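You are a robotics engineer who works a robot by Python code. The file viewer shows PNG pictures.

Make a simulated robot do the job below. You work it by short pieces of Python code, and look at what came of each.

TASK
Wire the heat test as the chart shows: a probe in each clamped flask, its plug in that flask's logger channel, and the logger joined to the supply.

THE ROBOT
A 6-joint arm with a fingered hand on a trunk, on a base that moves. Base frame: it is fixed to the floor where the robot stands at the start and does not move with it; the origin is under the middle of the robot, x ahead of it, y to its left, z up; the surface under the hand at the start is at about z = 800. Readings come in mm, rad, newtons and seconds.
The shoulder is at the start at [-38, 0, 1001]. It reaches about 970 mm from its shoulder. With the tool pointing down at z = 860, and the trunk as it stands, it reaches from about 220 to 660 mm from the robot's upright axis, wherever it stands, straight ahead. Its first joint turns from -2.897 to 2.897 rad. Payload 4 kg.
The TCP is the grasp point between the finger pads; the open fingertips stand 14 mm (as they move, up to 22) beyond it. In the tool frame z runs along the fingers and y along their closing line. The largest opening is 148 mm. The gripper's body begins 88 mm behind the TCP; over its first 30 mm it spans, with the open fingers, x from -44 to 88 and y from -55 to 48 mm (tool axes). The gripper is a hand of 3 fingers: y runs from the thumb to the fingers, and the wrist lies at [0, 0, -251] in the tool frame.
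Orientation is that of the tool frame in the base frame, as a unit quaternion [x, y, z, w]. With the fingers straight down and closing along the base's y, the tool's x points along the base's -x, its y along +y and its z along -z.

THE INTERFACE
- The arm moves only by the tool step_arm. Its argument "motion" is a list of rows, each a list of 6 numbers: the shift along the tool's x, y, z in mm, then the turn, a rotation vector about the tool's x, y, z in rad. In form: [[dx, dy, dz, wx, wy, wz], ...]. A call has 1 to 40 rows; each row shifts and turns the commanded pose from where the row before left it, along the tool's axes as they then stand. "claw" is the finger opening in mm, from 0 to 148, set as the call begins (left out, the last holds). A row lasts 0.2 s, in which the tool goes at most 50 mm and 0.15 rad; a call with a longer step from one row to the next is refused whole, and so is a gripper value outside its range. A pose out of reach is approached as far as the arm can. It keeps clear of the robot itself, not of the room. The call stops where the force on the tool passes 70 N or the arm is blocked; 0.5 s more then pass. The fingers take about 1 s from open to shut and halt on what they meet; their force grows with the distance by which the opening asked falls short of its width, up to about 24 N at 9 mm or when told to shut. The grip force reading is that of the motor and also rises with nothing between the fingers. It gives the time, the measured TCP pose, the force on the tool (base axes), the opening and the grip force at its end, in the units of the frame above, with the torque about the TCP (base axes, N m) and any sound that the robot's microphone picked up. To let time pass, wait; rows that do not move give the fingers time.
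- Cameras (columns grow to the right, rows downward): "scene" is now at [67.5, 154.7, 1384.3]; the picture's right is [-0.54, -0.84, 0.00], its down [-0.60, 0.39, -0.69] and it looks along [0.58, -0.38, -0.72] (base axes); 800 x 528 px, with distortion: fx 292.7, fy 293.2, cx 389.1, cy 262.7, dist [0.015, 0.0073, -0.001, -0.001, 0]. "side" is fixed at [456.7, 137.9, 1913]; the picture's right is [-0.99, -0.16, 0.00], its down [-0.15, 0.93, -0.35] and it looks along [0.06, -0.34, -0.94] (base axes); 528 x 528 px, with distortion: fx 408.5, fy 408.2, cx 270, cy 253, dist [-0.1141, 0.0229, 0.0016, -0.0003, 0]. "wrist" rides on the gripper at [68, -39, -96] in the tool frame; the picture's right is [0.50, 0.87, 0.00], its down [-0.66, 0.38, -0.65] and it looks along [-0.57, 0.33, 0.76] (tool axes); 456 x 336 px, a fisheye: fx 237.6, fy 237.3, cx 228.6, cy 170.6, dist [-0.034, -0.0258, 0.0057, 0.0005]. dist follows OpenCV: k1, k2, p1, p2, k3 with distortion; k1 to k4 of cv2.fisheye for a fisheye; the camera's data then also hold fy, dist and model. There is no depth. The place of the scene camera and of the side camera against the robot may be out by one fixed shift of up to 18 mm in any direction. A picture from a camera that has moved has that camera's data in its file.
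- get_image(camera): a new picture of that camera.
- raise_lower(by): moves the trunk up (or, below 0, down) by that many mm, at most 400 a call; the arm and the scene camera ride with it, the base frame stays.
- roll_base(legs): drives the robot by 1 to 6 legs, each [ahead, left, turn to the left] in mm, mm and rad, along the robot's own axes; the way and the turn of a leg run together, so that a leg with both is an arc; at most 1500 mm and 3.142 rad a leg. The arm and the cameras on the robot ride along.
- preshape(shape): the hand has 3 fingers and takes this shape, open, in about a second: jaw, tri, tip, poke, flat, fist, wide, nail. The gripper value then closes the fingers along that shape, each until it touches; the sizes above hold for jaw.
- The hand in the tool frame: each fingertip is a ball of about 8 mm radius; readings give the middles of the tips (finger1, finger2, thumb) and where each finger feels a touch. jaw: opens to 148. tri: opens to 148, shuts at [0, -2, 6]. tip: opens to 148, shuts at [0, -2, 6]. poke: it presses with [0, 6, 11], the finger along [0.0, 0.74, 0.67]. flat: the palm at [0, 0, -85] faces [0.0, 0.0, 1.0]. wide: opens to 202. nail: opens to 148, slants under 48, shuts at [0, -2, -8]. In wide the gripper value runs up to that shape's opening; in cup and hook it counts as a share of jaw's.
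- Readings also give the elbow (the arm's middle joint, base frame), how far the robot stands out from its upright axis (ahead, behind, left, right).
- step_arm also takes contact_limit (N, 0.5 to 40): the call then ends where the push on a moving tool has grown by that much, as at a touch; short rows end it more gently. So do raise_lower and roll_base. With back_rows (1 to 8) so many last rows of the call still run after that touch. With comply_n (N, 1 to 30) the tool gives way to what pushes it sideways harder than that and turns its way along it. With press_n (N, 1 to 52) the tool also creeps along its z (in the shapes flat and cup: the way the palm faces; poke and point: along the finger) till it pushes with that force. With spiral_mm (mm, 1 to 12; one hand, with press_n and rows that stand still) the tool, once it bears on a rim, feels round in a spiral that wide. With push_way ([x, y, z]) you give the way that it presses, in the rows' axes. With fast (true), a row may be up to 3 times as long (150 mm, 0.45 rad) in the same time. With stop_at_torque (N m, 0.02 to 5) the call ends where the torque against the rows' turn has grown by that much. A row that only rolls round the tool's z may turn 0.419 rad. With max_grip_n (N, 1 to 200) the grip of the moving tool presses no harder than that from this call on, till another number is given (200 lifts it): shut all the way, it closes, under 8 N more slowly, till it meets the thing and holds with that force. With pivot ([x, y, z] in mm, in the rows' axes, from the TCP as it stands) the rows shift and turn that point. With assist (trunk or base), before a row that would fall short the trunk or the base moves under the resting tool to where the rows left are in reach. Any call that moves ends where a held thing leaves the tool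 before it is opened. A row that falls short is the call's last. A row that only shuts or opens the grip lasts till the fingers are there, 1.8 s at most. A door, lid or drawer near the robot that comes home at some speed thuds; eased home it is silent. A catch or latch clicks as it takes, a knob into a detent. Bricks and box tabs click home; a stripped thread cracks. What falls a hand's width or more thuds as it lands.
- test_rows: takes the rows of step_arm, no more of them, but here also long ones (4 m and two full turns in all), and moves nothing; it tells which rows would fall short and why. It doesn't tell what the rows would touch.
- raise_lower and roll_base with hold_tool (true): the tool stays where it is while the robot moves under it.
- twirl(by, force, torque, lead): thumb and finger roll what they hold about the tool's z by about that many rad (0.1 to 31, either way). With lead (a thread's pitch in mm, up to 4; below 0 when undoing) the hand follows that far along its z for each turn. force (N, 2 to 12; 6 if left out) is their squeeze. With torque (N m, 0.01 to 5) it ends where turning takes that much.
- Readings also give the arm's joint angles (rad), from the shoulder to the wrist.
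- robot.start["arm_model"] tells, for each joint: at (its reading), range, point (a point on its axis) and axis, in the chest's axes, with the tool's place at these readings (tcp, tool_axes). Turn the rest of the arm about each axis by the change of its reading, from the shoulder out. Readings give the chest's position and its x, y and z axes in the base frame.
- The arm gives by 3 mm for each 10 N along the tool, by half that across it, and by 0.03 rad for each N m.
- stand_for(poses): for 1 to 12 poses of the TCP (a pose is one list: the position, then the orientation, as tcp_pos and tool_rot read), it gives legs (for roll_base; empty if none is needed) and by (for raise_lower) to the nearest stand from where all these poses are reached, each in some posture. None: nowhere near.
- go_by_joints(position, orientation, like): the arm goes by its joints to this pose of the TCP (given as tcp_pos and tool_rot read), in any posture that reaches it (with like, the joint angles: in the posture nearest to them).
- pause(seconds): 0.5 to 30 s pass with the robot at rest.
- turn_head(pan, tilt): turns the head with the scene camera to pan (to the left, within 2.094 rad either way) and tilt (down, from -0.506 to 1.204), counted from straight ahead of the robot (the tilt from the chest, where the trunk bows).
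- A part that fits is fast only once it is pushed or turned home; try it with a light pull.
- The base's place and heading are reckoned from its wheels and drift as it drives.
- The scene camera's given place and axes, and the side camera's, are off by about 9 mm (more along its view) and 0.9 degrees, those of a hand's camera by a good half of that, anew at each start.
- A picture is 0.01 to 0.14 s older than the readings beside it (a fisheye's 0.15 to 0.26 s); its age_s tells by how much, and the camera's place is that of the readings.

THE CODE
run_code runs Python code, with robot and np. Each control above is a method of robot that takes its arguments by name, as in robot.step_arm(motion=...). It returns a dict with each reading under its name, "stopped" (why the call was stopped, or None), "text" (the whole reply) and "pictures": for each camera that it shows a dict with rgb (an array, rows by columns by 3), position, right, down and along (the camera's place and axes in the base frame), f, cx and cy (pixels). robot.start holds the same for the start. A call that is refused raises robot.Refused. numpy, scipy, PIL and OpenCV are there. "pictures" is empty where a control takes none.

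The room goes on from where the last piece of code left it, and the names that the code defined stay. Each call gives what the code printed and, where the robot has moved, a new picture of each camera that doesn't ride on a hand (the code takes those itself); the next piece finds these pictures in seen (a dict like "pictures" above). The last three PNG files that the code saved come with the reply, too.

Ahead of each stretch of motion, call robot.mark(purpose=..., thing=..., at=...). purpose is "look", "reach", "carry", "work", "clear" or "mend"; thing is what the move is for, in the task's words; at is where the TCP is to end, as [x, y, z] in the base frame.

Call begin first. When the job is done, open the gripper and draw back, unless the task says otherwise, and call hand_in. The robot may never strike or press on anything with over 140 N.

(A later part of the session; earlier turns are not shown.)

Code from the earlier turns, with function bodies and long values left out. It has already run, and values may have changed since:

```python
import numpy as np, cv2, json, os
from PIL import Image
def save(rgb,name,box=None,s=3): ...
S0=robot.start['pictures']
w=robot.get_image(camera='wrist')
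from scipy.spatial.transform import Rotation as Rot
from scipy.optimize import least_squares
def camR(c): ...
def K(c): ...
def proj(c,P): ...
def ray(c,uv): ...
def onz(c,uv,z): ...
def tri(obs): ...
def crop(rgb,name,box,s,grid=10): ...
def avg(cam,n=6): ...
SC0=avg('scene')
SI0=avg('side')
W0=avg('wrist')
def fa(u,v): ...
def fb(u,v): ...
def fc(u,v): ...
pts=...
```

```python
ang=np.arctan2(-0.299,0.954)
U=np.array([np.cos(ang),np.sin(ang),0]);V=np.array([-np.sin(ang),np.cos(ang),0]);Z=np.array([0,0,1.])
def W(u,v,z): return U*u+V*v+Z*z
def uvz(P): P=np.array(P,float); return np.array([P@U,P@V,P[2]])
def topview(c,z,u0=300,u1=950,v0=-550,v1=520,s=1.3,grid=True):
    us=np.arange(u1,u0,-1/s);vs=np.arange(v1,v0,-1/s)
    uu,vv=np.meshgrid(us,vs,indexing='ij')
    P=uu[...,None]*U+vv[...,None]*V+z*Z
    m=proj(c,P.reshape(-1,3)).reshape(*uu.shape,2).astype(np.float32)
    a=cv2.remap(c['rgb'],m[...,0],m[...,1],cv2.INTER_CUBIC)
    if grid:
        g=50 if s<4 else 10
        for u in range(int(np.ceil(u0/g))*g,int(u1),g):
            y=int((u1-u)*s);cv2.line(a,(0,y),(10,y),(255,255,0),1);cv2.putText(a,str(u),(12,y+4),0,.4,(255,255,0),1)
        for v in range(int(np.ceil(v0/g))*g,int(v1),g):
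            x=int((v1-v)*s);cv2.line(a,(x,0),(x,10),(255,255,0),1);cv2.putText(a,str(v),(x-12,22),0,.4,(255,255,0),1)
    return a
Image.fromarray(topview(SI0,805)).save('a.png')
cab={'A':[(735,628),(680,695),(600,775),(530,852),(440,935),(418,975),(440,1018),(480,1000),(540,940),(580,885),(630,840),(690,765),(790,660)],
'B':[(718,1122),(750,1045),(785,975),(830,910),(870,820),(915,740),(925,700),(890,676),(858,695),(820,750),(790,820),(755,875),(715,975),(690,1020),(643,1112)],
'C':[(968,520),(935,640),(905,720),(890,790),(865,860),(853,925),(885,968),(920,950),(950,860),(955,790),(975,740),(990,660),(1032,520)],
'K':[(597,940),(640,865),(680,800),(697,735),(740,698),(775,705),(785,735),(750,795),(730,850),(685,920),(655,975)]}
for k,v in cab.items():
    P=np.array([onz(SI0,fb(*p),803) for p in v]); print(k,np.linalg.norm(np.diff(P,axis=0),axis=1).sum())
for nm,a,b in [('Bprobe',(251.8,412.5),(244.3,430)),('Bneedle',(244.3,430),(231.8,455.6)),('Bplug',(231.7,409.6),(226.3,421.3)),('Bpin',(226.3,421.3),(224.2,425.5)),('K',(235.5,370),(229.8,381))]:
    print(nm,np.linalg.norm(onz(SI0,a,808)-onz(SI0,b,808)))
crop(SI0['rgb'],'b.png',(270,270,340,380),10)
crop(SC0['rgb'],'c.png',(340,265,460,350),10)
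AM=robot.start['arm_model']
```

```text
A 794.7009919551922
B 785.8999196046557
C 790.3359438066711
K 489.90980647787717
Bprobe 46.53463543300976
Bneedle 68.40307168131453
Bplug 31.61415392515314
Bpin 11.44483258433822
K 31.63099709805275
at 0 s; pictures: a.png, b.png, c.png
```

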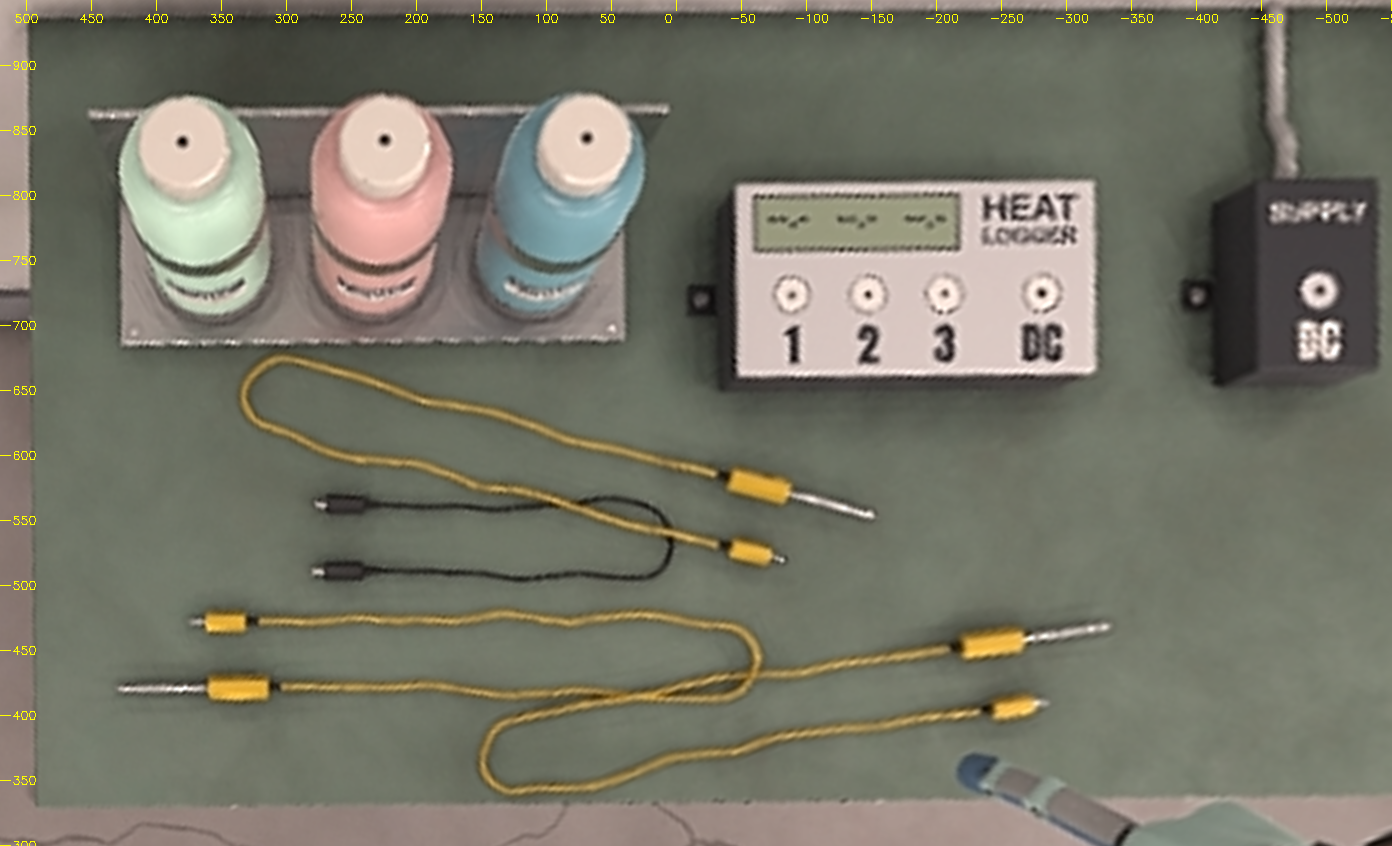

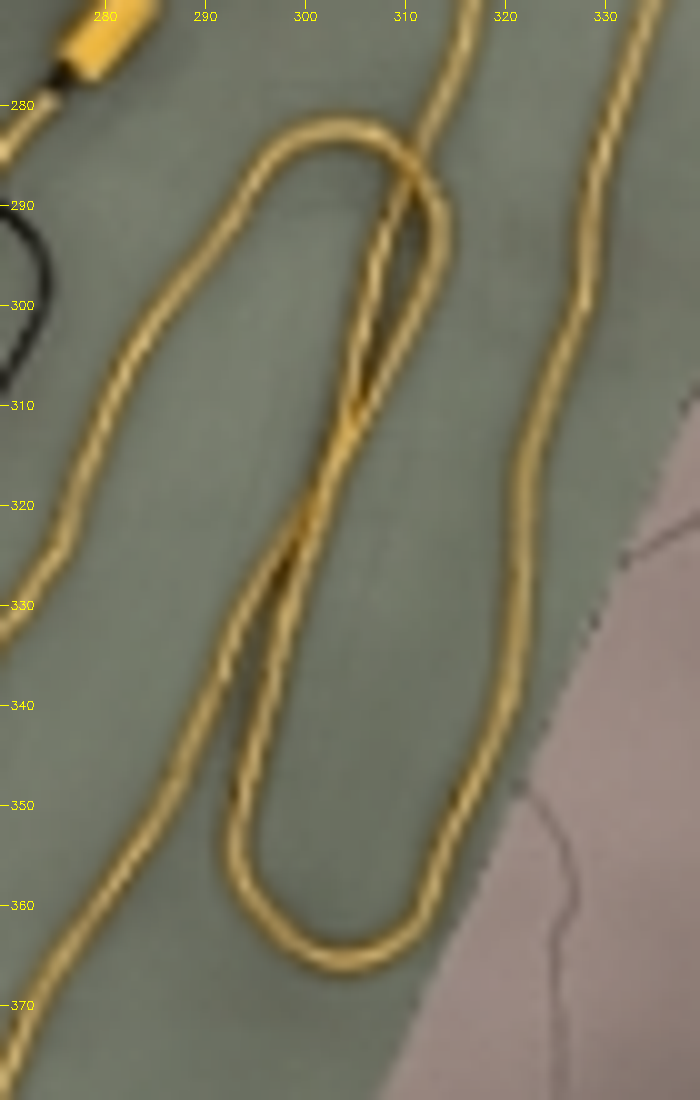

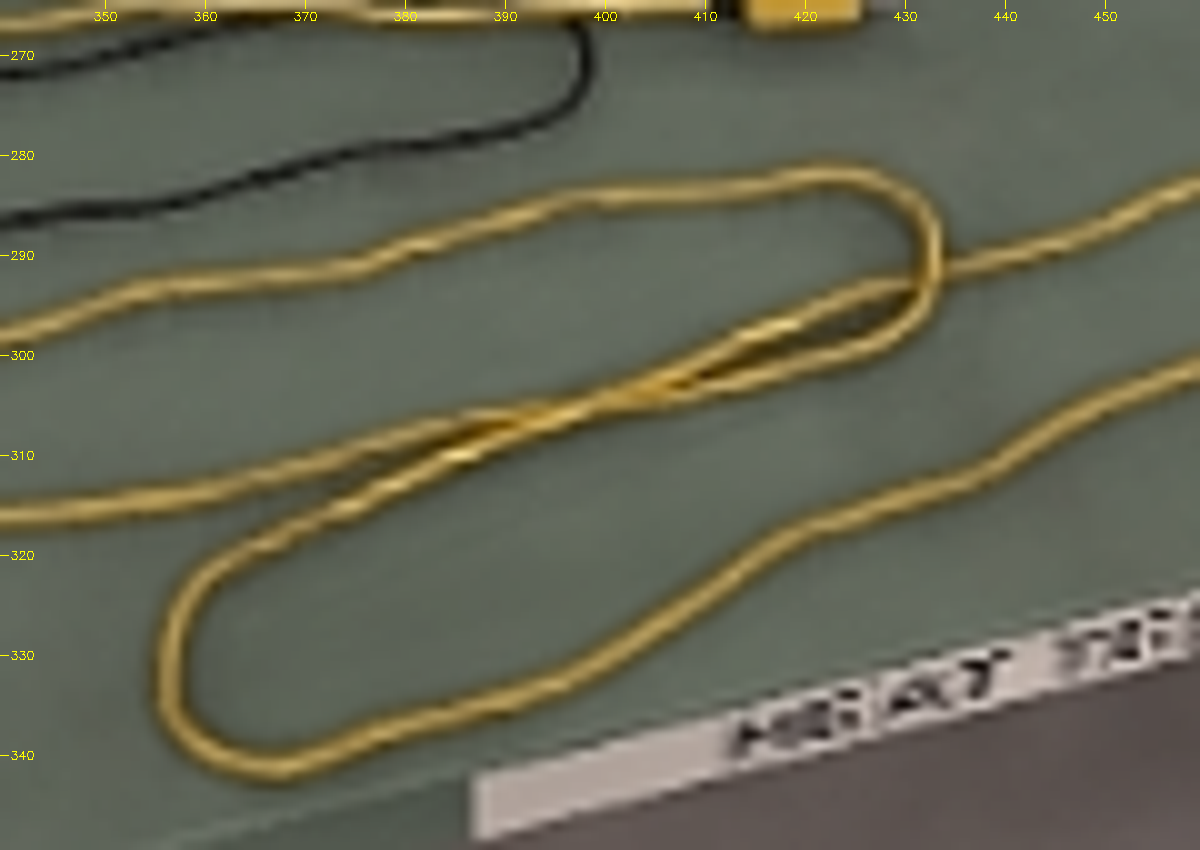

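```python
JI=[0,1,3,4,5,6]
def rotm(ax,a): ax=np.array(ax,float); return Rot.from_rotvec(ax/np.linalg.norm(ax)*a).as_matrix()
TA=np.array(AM['tool_axes']).T
def fk_chest(q):
    R=np.eye(3);t=np.zeros(3);P=[]
    for j,qq in zip(JI,q):
        p=np.array(AM['point'][j]);P.append(R@p+t);Rj=rotm(AM['axis'][j],qq-AM['at'][j])
        t=t+R@(p-Rj@p);R=R@Rj
    return R@np.array(AM['tcp'])+t,R@TA,P
def chest_of(base,ch0=robot.start):
    # base=(x,y,h)
    b0=ch0['robot x, y, heading'];R0=rotm(Z,b0[2]);R1=rotm(Z,base[2])
    p=R1@R0.T@(np.array(ch0['chest position'])-[b0[0],b0[1],0])+[base[0],base[1],0]
    return p,R1@R0.T@np.array(ch0['chest axes']).T
def fk(q,ch):
    p,R,P=fk_chest(q);return ch[0]+ch[1]@p,ch[1]@R,[ch[0]+ch[1]@x for x in P]
LIM=np.array([AM['range'][j] for j in JI])
def ik(p,R,ch,q0,bound=False):
    def f(q):
        a,B,_=fk(q,ch);return np.r_[(a-p)/300,Rot.from_matrix(B@R.T).as_rotvec()]
    r=least_squares(f,q0,method='lm');return r.x,np.linalg.norm(r.fun)
Q0=np.array([AM['at'][j] for j in JI])
print(fk(Q0,chest_of(robot.start['robot x, y, heading']))[:2])
def Rgrasp(d,a,third='thumb'):
    d=np.array(d,float);d/=np.linalg.norm(d)
    z=d*np.sin(a)-Z*np.cos(a);t=d*np.cos(a)+Z*np.sin(a);y=-t
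    R=np.array([np.cross(y,z),y,z]).T
    if third=='f1': R=R@rotm([0,0,1],-2*np.pi/3)
    return R
def Rins(h,a,third='thumb'):
    h=np.array(h,float);h/=np.linalg.norm(h)
    z=-Z*np.sin(a)-h*np.cos(a);t=-Z*np.cos(a)+h*np.sin(a);y=-t
    R=np.array([np.cross(y,z),y,z]).T
    if third=='f1': R=R@rotm([0,0,1],-2*np.pi/3)
    return R
def interp(p0,R0,p1,R1,n):
    rv=Rot.from_matrix(R0.T@R1).as_rotvec()
    return [(p0+(p1-p0)*s,R0@Rot.from_rotvec(rv*s).as_matrix()) for s in np.linspace(0,1,n+1)[1:]]
def tour(base,third,a=np.pi/4):
    ch=chest_of(base)
    seq=[('Apr',W(576,-65,815),Rgrasp(W(-.25,-1,0),a,third)),('mint',W(753,355,1160),Rins(W(-1,-.3,0),a,third)),
    ('Apl',W(524,-59,815),Rgrasp(W(-.25,-1,0),a,third)),('L2',W(710,-132,875),Rins(-U,a,third)),
    ('Bpr',W(423,336,815),Rgrasp(V,a,third)),('pink',W(753,232,1160),Rins(-U,a,third)),
    ('Bpl',W(474,347,815),Rgrasp(V,a,third)),('L3',W(710,-188,875),Rins(-U,a,third)),
    ('Cpr',W(452,-243,815),Rgrasp(W(.15,-1,0),a,third)),('blue',W(753,109,1160),Rins(-U,a,third)),
    ('Cpl',W(403,-260,815),Rgrasp(W(.15,-1,0),a,third)),('L1',W(710,-75,875),Rins(-U,a,third)),
    ('K1',W(565,254,815),Rgrasp(V,a,third)),('LDC',W(710,-256,875),Rins(-U,a,third)),
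    ('K2',W(560,170,815),Rgrasp(W(-.3,1,0),a,third)),('SDC',W(713,-466,875),Rins(W(-1,.3,0),a,third))]
    q=Q0.copy();p,R,_=fk(q,ch)
    for n,p1,R1 in seq:
        qs=[];em=0
        for pp,RR in interp(p,R,p1,R1,12):
            q,e=ik(pp,RR,ch,q);qs.append(q);em=max(em,e)
        qs=np.array(qs);viol=np.maximum(LIM[:,0]-qs,qs-LIM[:,1]).max(0)
        print(n,q,'err %.3f'%em,'viol',np.where(viol>-.1)[0],'min|q5| %.2f'%np.abs(qs[:,4]).min(),'elbow',uvz(fk(q,ch)[2][2]).round())
        p,R=p1,R1
b=W(120,0,0)
for th in ('thumb','f1'):
    print(th);tour((b[0],b[1],ang),th)
```

```text
(array([ 248.23, -239.7 , 1119.76]), array([[-1., -0.,  0.],
       [-0.,  1., -0.],
       [-0., -0., -1.]]))
thumb
Apr [-0.21  0.61  1.64 -0.78  1.24 -0.64] err 0.000 viol [] min|q5| 1.02 elbow [ 375.   47. 1233.]
mint [-0.63  0.44  0.94 -0.41  0.87  0.43] err 0.000 viol [] min|q5| 0.87 elbow [ 300.  109. 1287.]
Apl [-0.24  0.52  1.84 -0.79  1.18 -0.54] err 0.000 viol [] min|q5| 0.91 elbow [ 353.   48. 1258.]
L2 [ 0.29  0.35  1.94  2.01  0.26 -2.19] err 0.000 viol [] min|q5| 0.20 elbow [ 305.  -51. 1302.]
Bpr [-0.46  0.36  2.26  1.62  0.61  0.49] err 0.000 viol [] min|q5| 0.15 elbow [ 296.   68. 1303.]
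pink [-0.52  0.28  1.18 -0.57  0.86  0.71] err 0.000 viol [] min|q5| 0.55 elbow [ 271.   65. 1320.]
Bpl [-0.43  0.42  2.09  1.45  0.63  0.67] err 0.000 viol [] min|q5| 0.60 elbow [ 316.   73. 1287.]
L3 [ 0.4   0.39  1.87  1.77  0.34 -2.02] err 0.000 viol [] min|q5| 0.23 elbow [ 309.  -75. 1293.]
Cpr [ 0.18  0.3   2.35 -1.58  0.7  -0.42] err 0.000 viol [] min|q5| 0.30 elbow [ 294.  -32. 1312.]
blue [-0.27  0.14  1.37 -0.35  0.7   0.42] err 0.000 viol [] min|q5| 0.66 elbow [ 240.   19. 1342.]
Cpl [ 0.27  0.25  2.49 -1.77  0.67 -0.28] err 0.000 viol [2] min|q5| 0.61 elbow [ 276.  -39. 1322.]
L1 [ 0.16  0.32  1.99  2.38  0.2  -2.49] err 0.000 viol [] min|q5| 0.15 elbow [ 301.  -30. 1307.]
K1 [-0.17  0.51  1.87  1.16  0.83  0.8 ] err 0.000 viol [] min|q5| 0.09 elbow [ 351.   32. 1263.]
LDC [ 0.53  0.46  1.76  1.56  0.43 -1.87] err 0.000 viol [] min|q5| 0.35 elbow [ 316. -106. 1279.]
K2 [-0.01  0.57  1.72  0.86  1.11  0.71] err 0.000 viol [] min|q5| 0.38 elbow [ 371.   -2. 1244.]
SDC [ 0.75  0.72  1.3   1.13  0.46 -1.32] err 0.000 viol [] min|q5| 0.45 elbow [ 331. -192. 1213.]
f1
Apr [-0.21  0.61  1.64 -0.78  1.24 -2.73] err 0.000 viol [] min|q5| 1.24 elbow [ 375.   47. 1233.]
mint [-0.63  0.44  0.94 -0.41  0.87 -1.67] err 0.000 viol [] min|q5| 0.87 elbow [ 300.  109. 1287.]
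Apl [-0.24  0.52  1.84 -0.79  1.18 -2.63] err 0.000 viol [] min|q5| 0.91 elbow [ 353.   48. 1258.]
L2 [ 0.29  0.35  1.94  2.01  0.26 -4.28] err 0.000 viol [5] min|q5| 0.20 elbow [ 305.  -51. 1302.]
Bpr [-0.46  0.36  2.26  1.62  0.61 -1.6 ] err 0.000 viol [5] min|q5| 0.15 elbow [ 296.   68. 1303.]
pink [-0.52  0.28  1.18 -0.57  0.86 -1.39] err 0.000 viol [] min|q5| 0.55 elbow [ 271.   65. 1319.]
Bpl [-0.43  0.42  2.09  1.45  0.63 -1.43] err 0.000 viol [] min|q5| 0.60 elbow [ 316.   73. 1286.]
L3 [ 0.4   0.39  1.87  1.77  0.34 -4.11] err 0.000 viol [5] min|q5| 0.23 elbow [ 309.  -75. 1293.]
Cpr [ 0.18  0.3   2.35 -1.58  0.7  -2.52] err 0.000 viol [5] min|q5| 0.30 elbow [ 294.  -32. 1312.]
blue [-0.27  0.14  1.36 -0.35  0.7  -1.68] err 0.000 viol [] min|q5| 0.66 elbow [ 240.   19. 1342.]
Cpl [ 0.27  0.26  2.49 -1.77  0.67 -2.37] err 0.000 viol [2] min|q5| 0.61 elbow [ 276.  -39. 1322.]
L1 [ 0.16  0.32  1.99  2.38  0.2  -4.58] err 0.000 viol [5] min|q5| 0.15 elbow [ 301.  -29. 1307.]
K1 [-0.17  0.51  1.87  1.16  0.83 -1.3 ] err 0.000 viol [5] min|q5| 0.09 elbow [ 351.   32. 1263.]
LDC [ 0.53  0.46  1.76  1.56  0.43 -3.97] err 0.000 viol [5] min|q5| 0.35 elbow [ 316. -106. 1279.]
K2 [-0.01  0.57  1.72  0.86  1.11 -1.39] err 0.000 viol [5] min|q5| 0.38 elbow [ 371.   -2. 1244.]
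SDC [ 0.75  0.72  1.3   1.13  0.46 -3.41] err 0.000 viol [5] min|q5| 0.45 elbow [ 331. -192. 1213.]
at 0 s; pictures: none, as the robot has not moved
```

```python
from scipy.interpolate import PchipInterpolator, CubicSpline
from scipy.spatial.transform import RotationSpline
st=robot.start
LOG=[]
def pose(s=None):
    s=s or st; return np.array(s['tcp_pos'],float),Rot.from_quat(s['tool_rot']).as_matrix()
def chest(s=None):
    s=s or st; return np.array(s['chest position'],float),np.array(s['chest axes'],float).T
def qnow(s=None):
    s=s or st; return np.array([s['joint angles'][j] for j in JI])
def upd(r,show=True):
    global st; st=r; LOG.append({k:v for k,v in r.items() if k!='pictures'})
    if show: print(r['text'])
    return r
def path(wps,vmax=40,wmax=0.12,start=None,nmin=2):
    p0,R0=start or pose()
    P=np.array([p0]+[w[0] for w in wps]);Rs=Rot.from_matrix([R0]+[w[1] for w in wps])
    seg=[max(np.linalg.norm(P[i+1]-P[i])/vmax,(Rs[i].inv()*Rs[i+1]).magnitude()/wmax,1e-3) for i in range(len(wps))]
    t=np.r_[0,np.cumsum(seg)]
    fp=PchipInterpolator(t,P) if len(wps)>1 else (lambda x:P[0]+np.outer(x/t[1],P[1]-P[0]))
    rv=np.array([(Rs[0].inv()*r).as_rotvec() for r in Rs])
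    for i in range(1,len(rv)):
        n=np.linalg.norm(rv[i])
        if n>1e-6:
            alt=rv[i]*(1-2*np.pi/n)
            if np.linalg.norm(alt-rv[i-1])<np.linalg.norm(rv[i]-rv[i-1]): rv[i]=alt
    fr=PchipInterpolator(t,rv) if len(wps)>1 else (lambda x:np.outer(x/t[1],rv[1]))
    x=np.linspace(0,t[-1],400);PP=fp(x);RR=Rs[0]*Rot.from_rotvec(fr(x))
    ds=np.maximum(np.linalg.norm(np.diff(PP,axis=0),axis=1)/vmax,(RR[:-1].inv()*RR[1:]).magnitude()/wmax)+1e-9
    s=np.r_[0,np.cumsum(ds)];L=s[-1]
    n=max(nmin,int(np.ceil(L))+ (2 if L>2 else 1))
    w=np.minimum(1,np.minimum(np.arange(n)+1,n-np.arange(n))/2.6 if n>4 else np.ones(n));w=np.cumsum(w)/w.sum()
    xs=np.interp(w*L,s,x)
    return list(zip(fp(xs),(Rs[0]*Rot.from_rotvec(fr(xs))).as_matrix()))
def rows_of(ps,start=None):
    p,R=start or pose();rows=[]
    for p1,R1 in ps:
        rows.append([float(x) for x in np.r_[R.T@(p1-p),Rot.from_matrix(R.T@R1).as_rotvec()]]);p,R=p1,R1
    return rows
def check(ps,verbose=True):
    q=qnow();ch=chest();qs=[q];em=0
    for p,R in ps:
        q,e=ik(p,R,ch,q);qs.append(q);em=max(em,e)
    qs=np.array(qs)
    print('rows',len(ps),'qend',q,'err %.3f'%em,'margin',np.minimum(qs-LIM[:,0],LIM[:,1]-qs).min(0),'min|q5| %.2f'%np.abs(qs[:,4]).min(),'maxdq',np.abs(np.diff(qs,axis=0)).max(0))
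    return qs
def go(wps,vmax=40,wmax=0.12,show=True,**kw):
    ps=path(wps,vmax,wmax);r=upd(robot.step_arm(motion=rows_of(ps),**kw),show)
    p,R=pose();print('  off',p-wps[-1][0],np.degrees(Rot.from_matrix(R@wps[-1][1].T).as_rotvec()))
    return r
def mark(purpose,thing,at): robot.mark(purpose=purpose,thing=thing,at=[float(round(x,1)) for x in at])
WP={}
def wshot(name,n=4):
    c=avg('wrist',n);c['tool']=pose();c['tips']=np.array(st['fingertips']);c['base']=st['robot x, y, heading'];WP[name]=c;return c
W0['tool']=pose();W0['tips']=np.array(st['fingertips']);W0['base']=st['robot x, y, heading'];WP['start']=W0
dA=np.array([481-530,-311.1+234.4,0]);dA/=np.linalg.norm(dA)
RA=Rgrasp(dA,np.radians(47))
pA=np.array([530,-234.4,807.])-dA*9
pre=pA+Z*85-dA*35
mark('reach','probe for the mint flask',pre)
upd(robot.roll_base(legs=[[105,-33,0]]))
wshot('rolled')
ps=path([(pre,RA)]);check(ps)
print(robot.test_rows(motion=rows_of(ps))['text'])
```

```text
time_s: 1.5
tcp_pos: [351.1, -274.9, 1118.9]
tool_rot: [0.001, 1.0, 0.001, 0.0]
force: [-0.2, -0.3, 0.4]
torque: [0.0, 0.01, 0.04]
finger_gap: 147.8
gripper_force: 0.0
shape: jaw
fingertips: [[71.6, 41.0, 5.4], [-71.0, 41.6, 6.8], [0.2, -81.5, 5.7]]
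joint angles: [0.859, -0.173, 0.0, 1.73, 0.15, 1.456, -2.438]
elbow: [122.1, -14.3, 1373.2]
trunk travel left (down, up): [-150.0, 167.0]
robot x, y, heading: [104.8, -32.4, -0.001]
stands out: [331.0, 315.0, 360.0, 332.0]
chest position: [37.1, -32.8, 1007.5]
chest axes: [[0.9805, -0.0023, -0.1964], [0.0023, 1.0, 0.0001], [0.1964, -0.0006, 0.9805]]
head pan, tilt: [-0.572, 0.803]
rows 11 qend [ 0.02  0.58  1.45 -0.68  1.46 -0.75] err 0.000 margin [2.   1.29 0.72 2.19 0.55 0.56] min|q5| 1.18 maxdq [0.13 0.13 0.1  0.12 0.08 0.23]
every row is in reach
fingertips at the last pose, as now bent (base frame): [[506.0, -140.0, 858.0], [626.0, -216.0, 858.0], [521.0, -249.0, 948.0]]
at 1 s; pictures: scene, side
```

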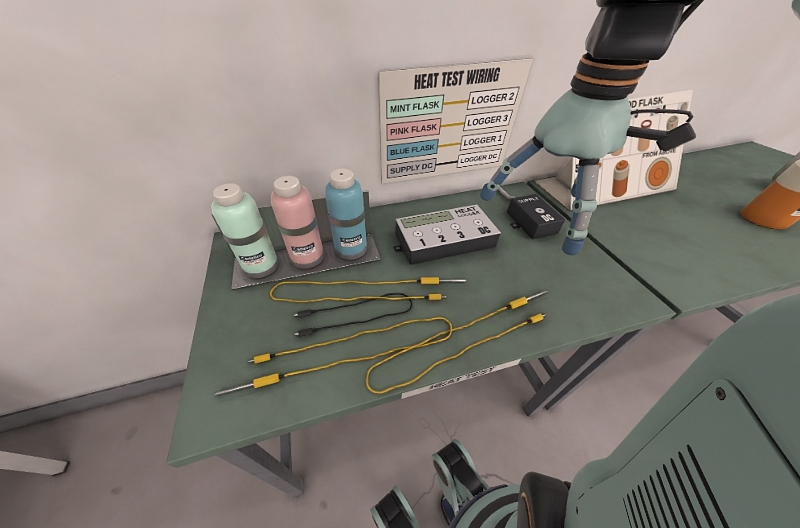

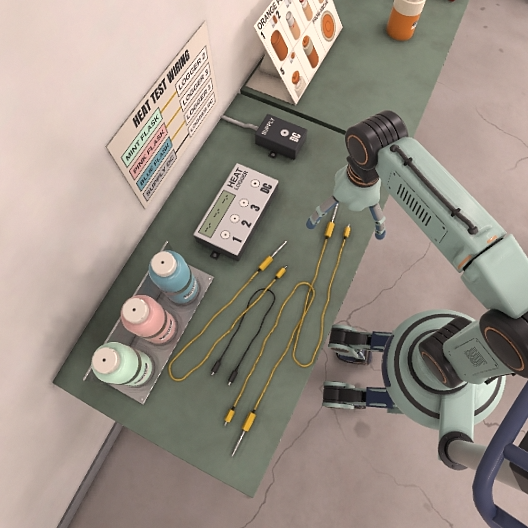

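```python
SC1=avg('scene');SI1=avg('side')
go([(pre,RA)],claw=44)
c=wshot('preA')
save(c['rgb'],'a.png',None,3)
```

```text
time_s: 4.1
tcp_pos: [553.3, -199.8, 892.0]
tool_rot: [0.259, 0.88, -0.383, -0.11]
force: [-0.5, -0.4, -0.3]
torque: [0.01, 0.01, -0.01]
finger_gap: 43.0
gripper_force: 0.1
shape: jaw
fingertips: [[25.0, 14.2, 6.6], [-24.9, 14.2, 6.7], [0.3, -29.9, 6.5]]
joint angles: [0.017, 0.574, 0.0, 1.452, -0.677, 1.457, -0.747]
elbow: [355.7, -39.0, 1241.9]
joints allow a turn about the tool's z of: [3.665, -2.269]
trunk travel left (down, up): [-150.0, 167.0]
robot x, y, heading: [105.3, -32.5, -0.001]
stands out: [610.0, 316.0, 360.0, 260.0]
chest position: [37.0, -32.9, 1007.4]
chest axes: [[0.9806, -0.0023, -0.1959], [0.0023, 1.0, 0.0], [0.1959, -0.0005, 0.9806]]
head pan, tilt: [-0.572, 0.803]
  off [-0.39 -2.48  0.  ] [-0.11 -0.25 -0.11]
at 4 s; pictures: scene, side, a.png
```

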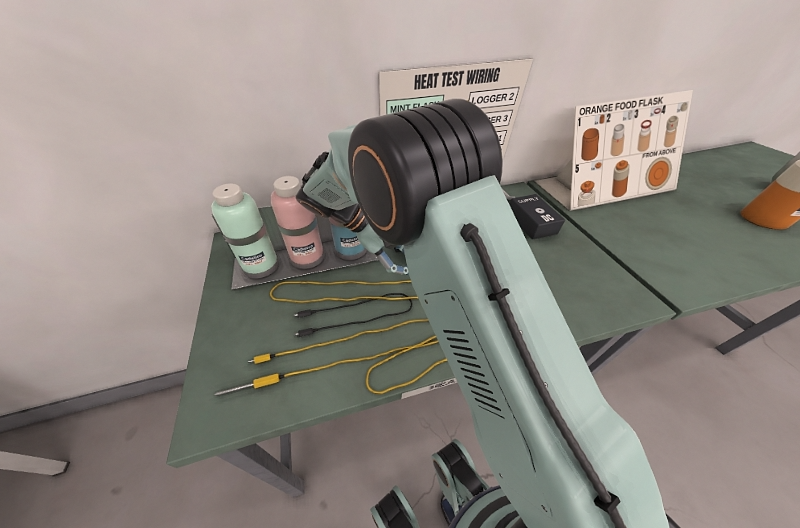

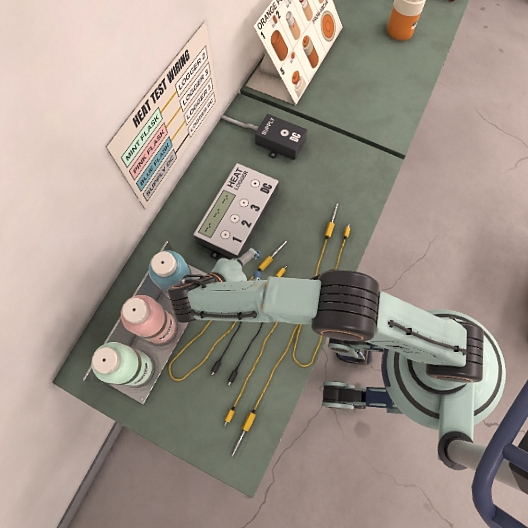

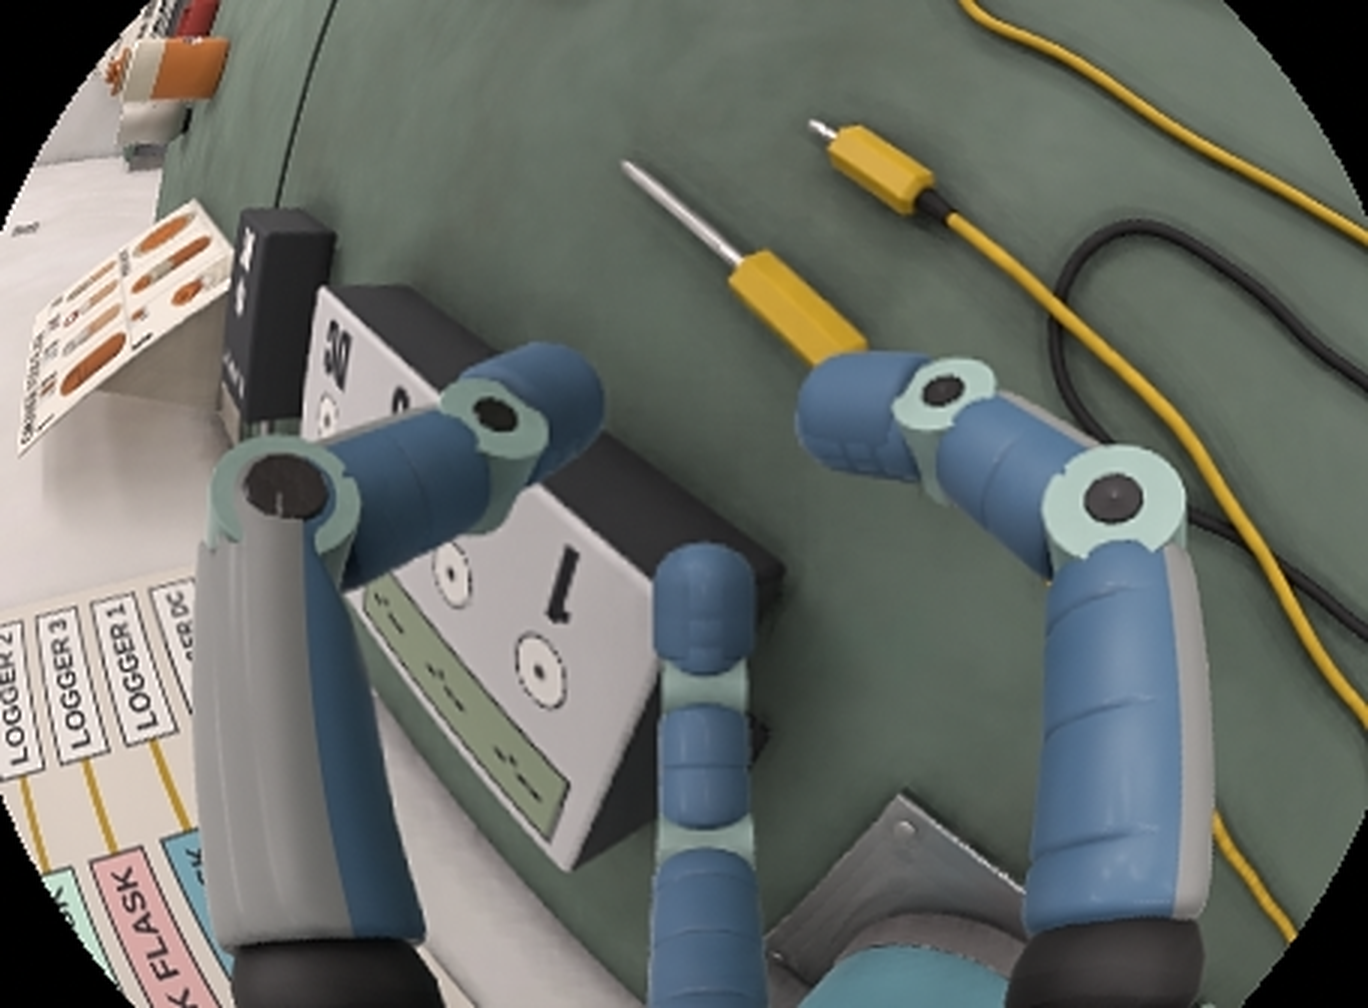

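```python
CP=np.array([68,-39,-96.])
def camtool(c):
    p,R=c['tool'];d=dict(c);d['position']=R.T@(c['position']-p)
    for k in('right','down','along'):d[k]=R.T@c[k]
    return d
for k,c in WP.items():
    d=camtool(c);print(k,d['position'],d['right'],d['down'],d['along'])
c=WP['preA'];ct=camtool(c)
def onplane(c,uv,n,o):
    d=ray(c,uv);n=np.array(n,float);return c['position']+d*(o-c['position']@n)/(d@n)
f3=lambda u,v:(u/3-.5,v/3-.5)
for nm,uv in [('PIP',(286,487)),('DIP',(494,411))]:
    print(nm,[onplane(ct,f3(*uv),[1,0,0],o) for o in (8,10)])
n1=np.array([.5,-.866,0]);e1=np.array([.866,.5,0])
for nm,uv in [('PIP',(1114,497)),('DIP',(941,390))]:
    print(nm,[(lambda P:np.array([P@e1,P[2]]))(onplane(ct,f3(*uv),n1,o)) for o in (8,10)])
def draw_ball(a,c,P,r,s,box=(0,0),col=(255,0,0)):
    d=P-c['position'];L=np.linalg.norm(d);d=d/L;e=np.cross(d,[0.3,0.5,0.1]);e/=np.linalg.norm(e);g=np.cross(d,e)
    t=np.linspace(0,2*np.pi,40);Q=P+r*(np.outer(np.cos(t),e)+np.outer(np.sin(t),g))
    uv=(proj(c,Q)-box+.5)*s;cv2.polylines(a,[uv.round().astype(np.int32)],True,col,1)
box=(60,20,400,240)
a=crop(c['rgb'],'a.png',box,4,20)
for T in c['tips']: draw_ball(a,ct,T,8,4,box[:2])
Image.fromarray(a).save('a.png')
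c=WP['rolled'];ct=camtool(c);box=(0,0,456,336)
a=crop(c['rgb'],'b.png',box,3,20)
for T in c['tips']: draw_ball(a,ct,T,8,3,box[:2])
Image.fromarray(a).save('b.png')
```

```text
start [ 67.   -39.41 -94.38] [0.5  0.87 0.  ] [-0.66  0.38 -0.65] [-0.57  0.32  0.76]
rolled [ 67.12 -39.84 -95.78] [0.5  0.87 0.  ] [-0.66  0.38 -0.65] [-0.57  0.33  0.76]
preA [ 68.36 -37.46 -96.34] [0.5  0.87 0.  ] [-0.65  0.38 -0.66] [-0.57  0.33  0.76]
PIP [array([  8.  , -54.59, -41.48]), array([ 10.  , -54.03, -43.3 ])]
DIP [array([  8.  , -34.71, -12.02]), array([ 10.  , -34.8 , -14.81])]
PIP [array([ 59.15, -45.82]), array([ 58.52, -47.54])]
DIP [array([ 46.9, -15.5]), array([ 46.68, -18.26])]
at 4 s; pictures: a.png, b.png
```

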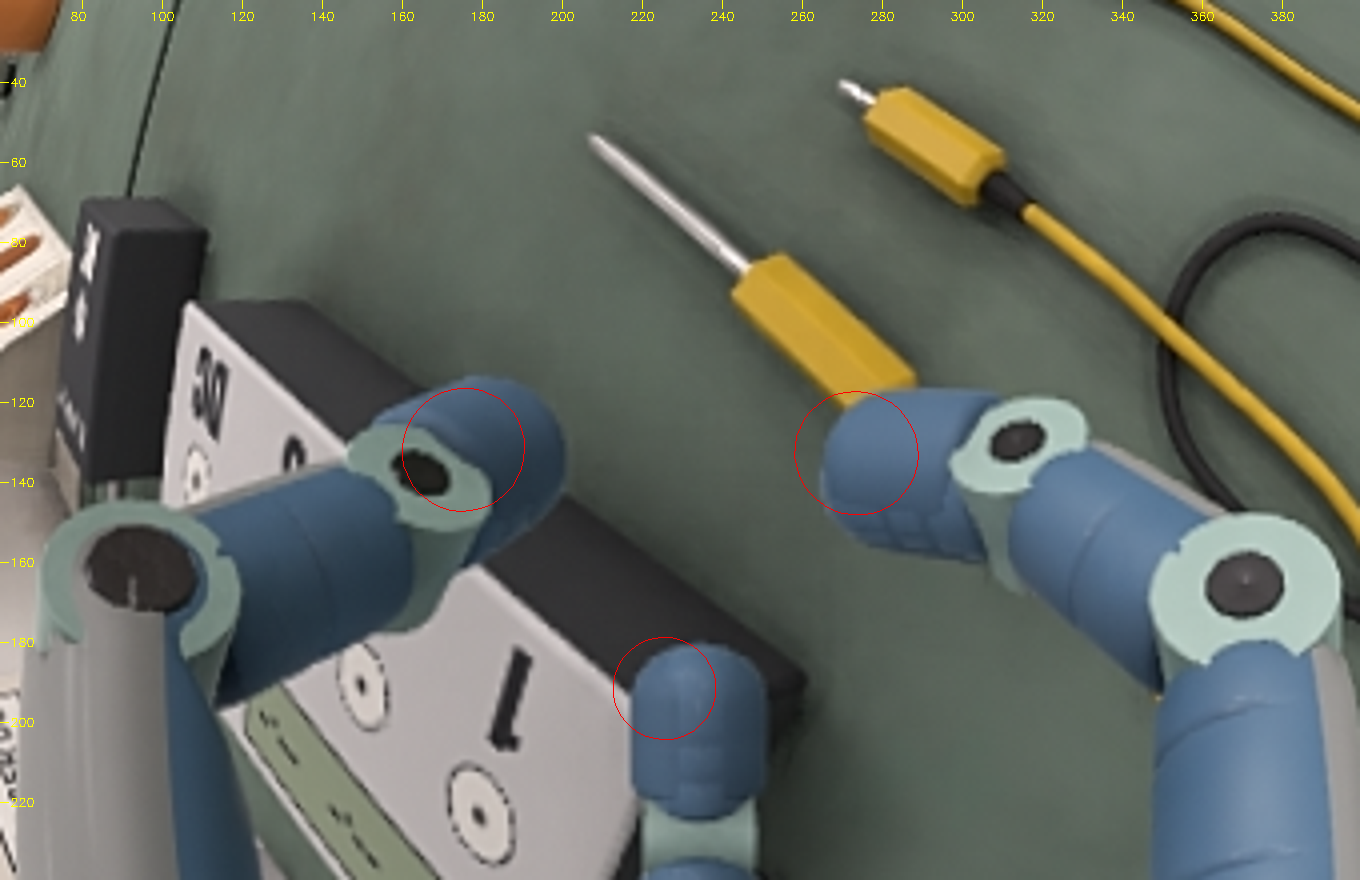

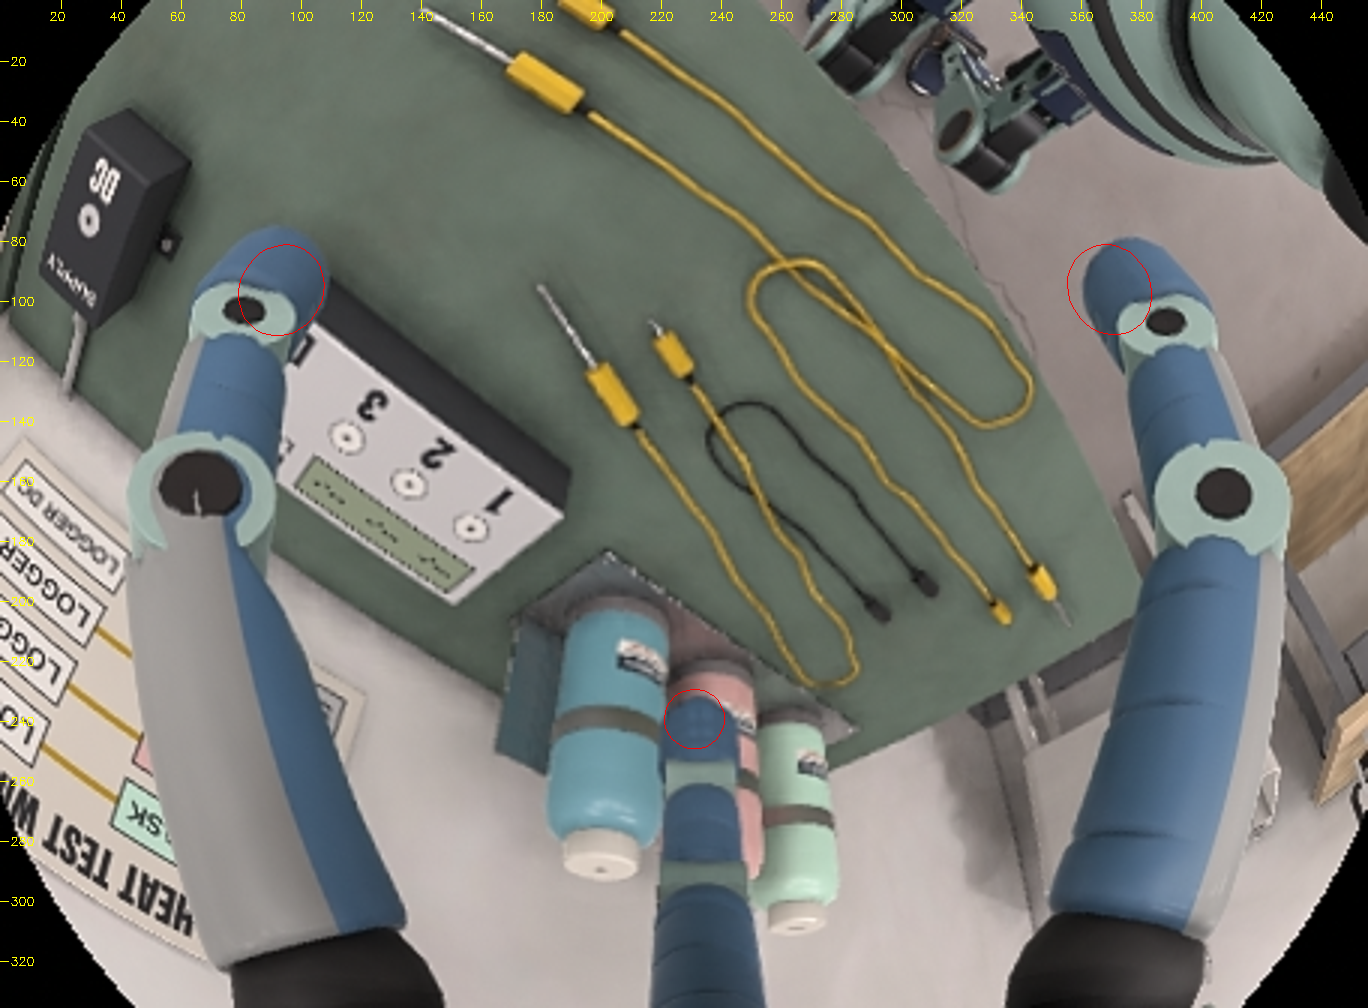

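```python
def sheet(items,name,h=9,s=12,cols=6):
    tiles=[]
    for lab,c,uv in items:
        M=np.array([[s,0,-(uv[0]-h)*s],[0,s,-(uv[1]-h)*s]],float)
        t=cv2.warpAffine(c['rgb'],M,(2*h*s,2*h*s),flags=cv2.INTER_CUBIC)
        m=h*s
        for a,b in(((m-14,m),(m-5,m)),((m+5,m),(m+14,m)),((m,m-14),(m,m-5)),((m,m+5),(m,m+14))): cv2.line(t,a,b,(255,0,0),1)
        cv2.putText(t,lab,(3,14),0,.45,(0,255,255),1);tiles.append(t)
    while len(tiles)%cols: tiles.append(tiles[0]*0)
    Image.fromarray(np.vstack([np.hstack(tiles[i:i+cols]) for i in range(0,len(tiles),cols)])).save(name)
def dot(c,uv,r=2.0,it=8):
    g=cv2.resize(c['rgb'].astype(np.float32).mean(2),None,fx=4,fy=4,interpolation=cv2.INTER_CUBIC)
    x,y=(np.array(uv)+.5)*4-.5
    for _ in range(it):
        R=int(r*4)+2;x0,y0=int(x)-R,int(y)-R;p=g[y0:y0+2*R+1,x0:x0+2*R+1]
        yy,xx=np.mgrid[y0:y0+2*R+1,x0:x0+2*R+1];m=(xx-x)**2+(yy-y)**2<=(r*4)**2
        hi=np.percentile(p[m],80);lo=p[m].min();w=np.clip(hi-p-.25*(hi-lo),0,None)*m
        x,y=(w*xx).sum()/w.sum(),(w*yy).sum()/w.sum()
    return (np.array([x,y])+.5)/4-.5
CAM={'SC0':SC0,'SC1':SC1,'SI':SI1,'start':WP['start'],'rolled':WP['rolled'],'preA':WP['preA']}
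OBS={}
def add(cam,pt,uv,isdot=False,r=2.0):
    OBS[(cam,pt)]=dot(CAM[cam],uv,r) if isdot else np.array(uv,float)
DOTS=['mint','pink','blue','L1','L2','L3','LDC','SDC']
for k,v in pts.items():
    if k in('K1','K2','Aprobe','Aplug','Bprobe','Bplug','Cprobe','Cplug'):continue
    for cam,f,u in zip(('SC0','SI','start'),(fa,fb,fc),v):
        if u and not(k=='pink' and cam=='start'): add(cam,k,f(*u),k in DOTS)
for k,uv in dict(mint=(226,189),pink=(287,181.5),blue=(341,173.5),L1=(418,233),L2=(438,230),L3=(457,227),LDC=(481,223),SDC=(540,211)).items(): add('SC1',k,uv,True)
for k,uv in dict(logFL=(410.5,251.5),logFR=(501.5,232.5),logBL=(394.5,219.5),logBR=(477.5,204),Atip=(466,281),Ctip=(547.5,291.5),Btip=(215,393.5),tabFL=(166,460)).items(): add('SC1',k,uv)
for k,uv in dict(L1=(471,527),L2=(409,483),L3=(346,437),SDC=(88,220),blue=(600,869)).items(): add('rolled',k,f3(*uv),True)
for k,uv in dict(logFL=(564,517),logBL=(454,605),Atip=(539,285)).items(): add('rolled',k,f3(*uv))
for k,uv in dict(L1=(540,672),L2=(451,574),LDC=(327,417)).items(): add('preA',k,f3(*uv),True,3)
for k,uv in dict(logFR=(319,286),logBL=(570,871),Atip=(624,163)).items(): add('preA',k,f3(*uv))
items=[(f'{a} {b}',CAM[a],uv) for (a,b),uv in OBS.items()]
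sheet(items[:36],'a.png',h=9,s=12);sheet(items[36:],'b.png',h=9,s=12)
```

```text
at 4 s; pictures: a.png, b.png
```

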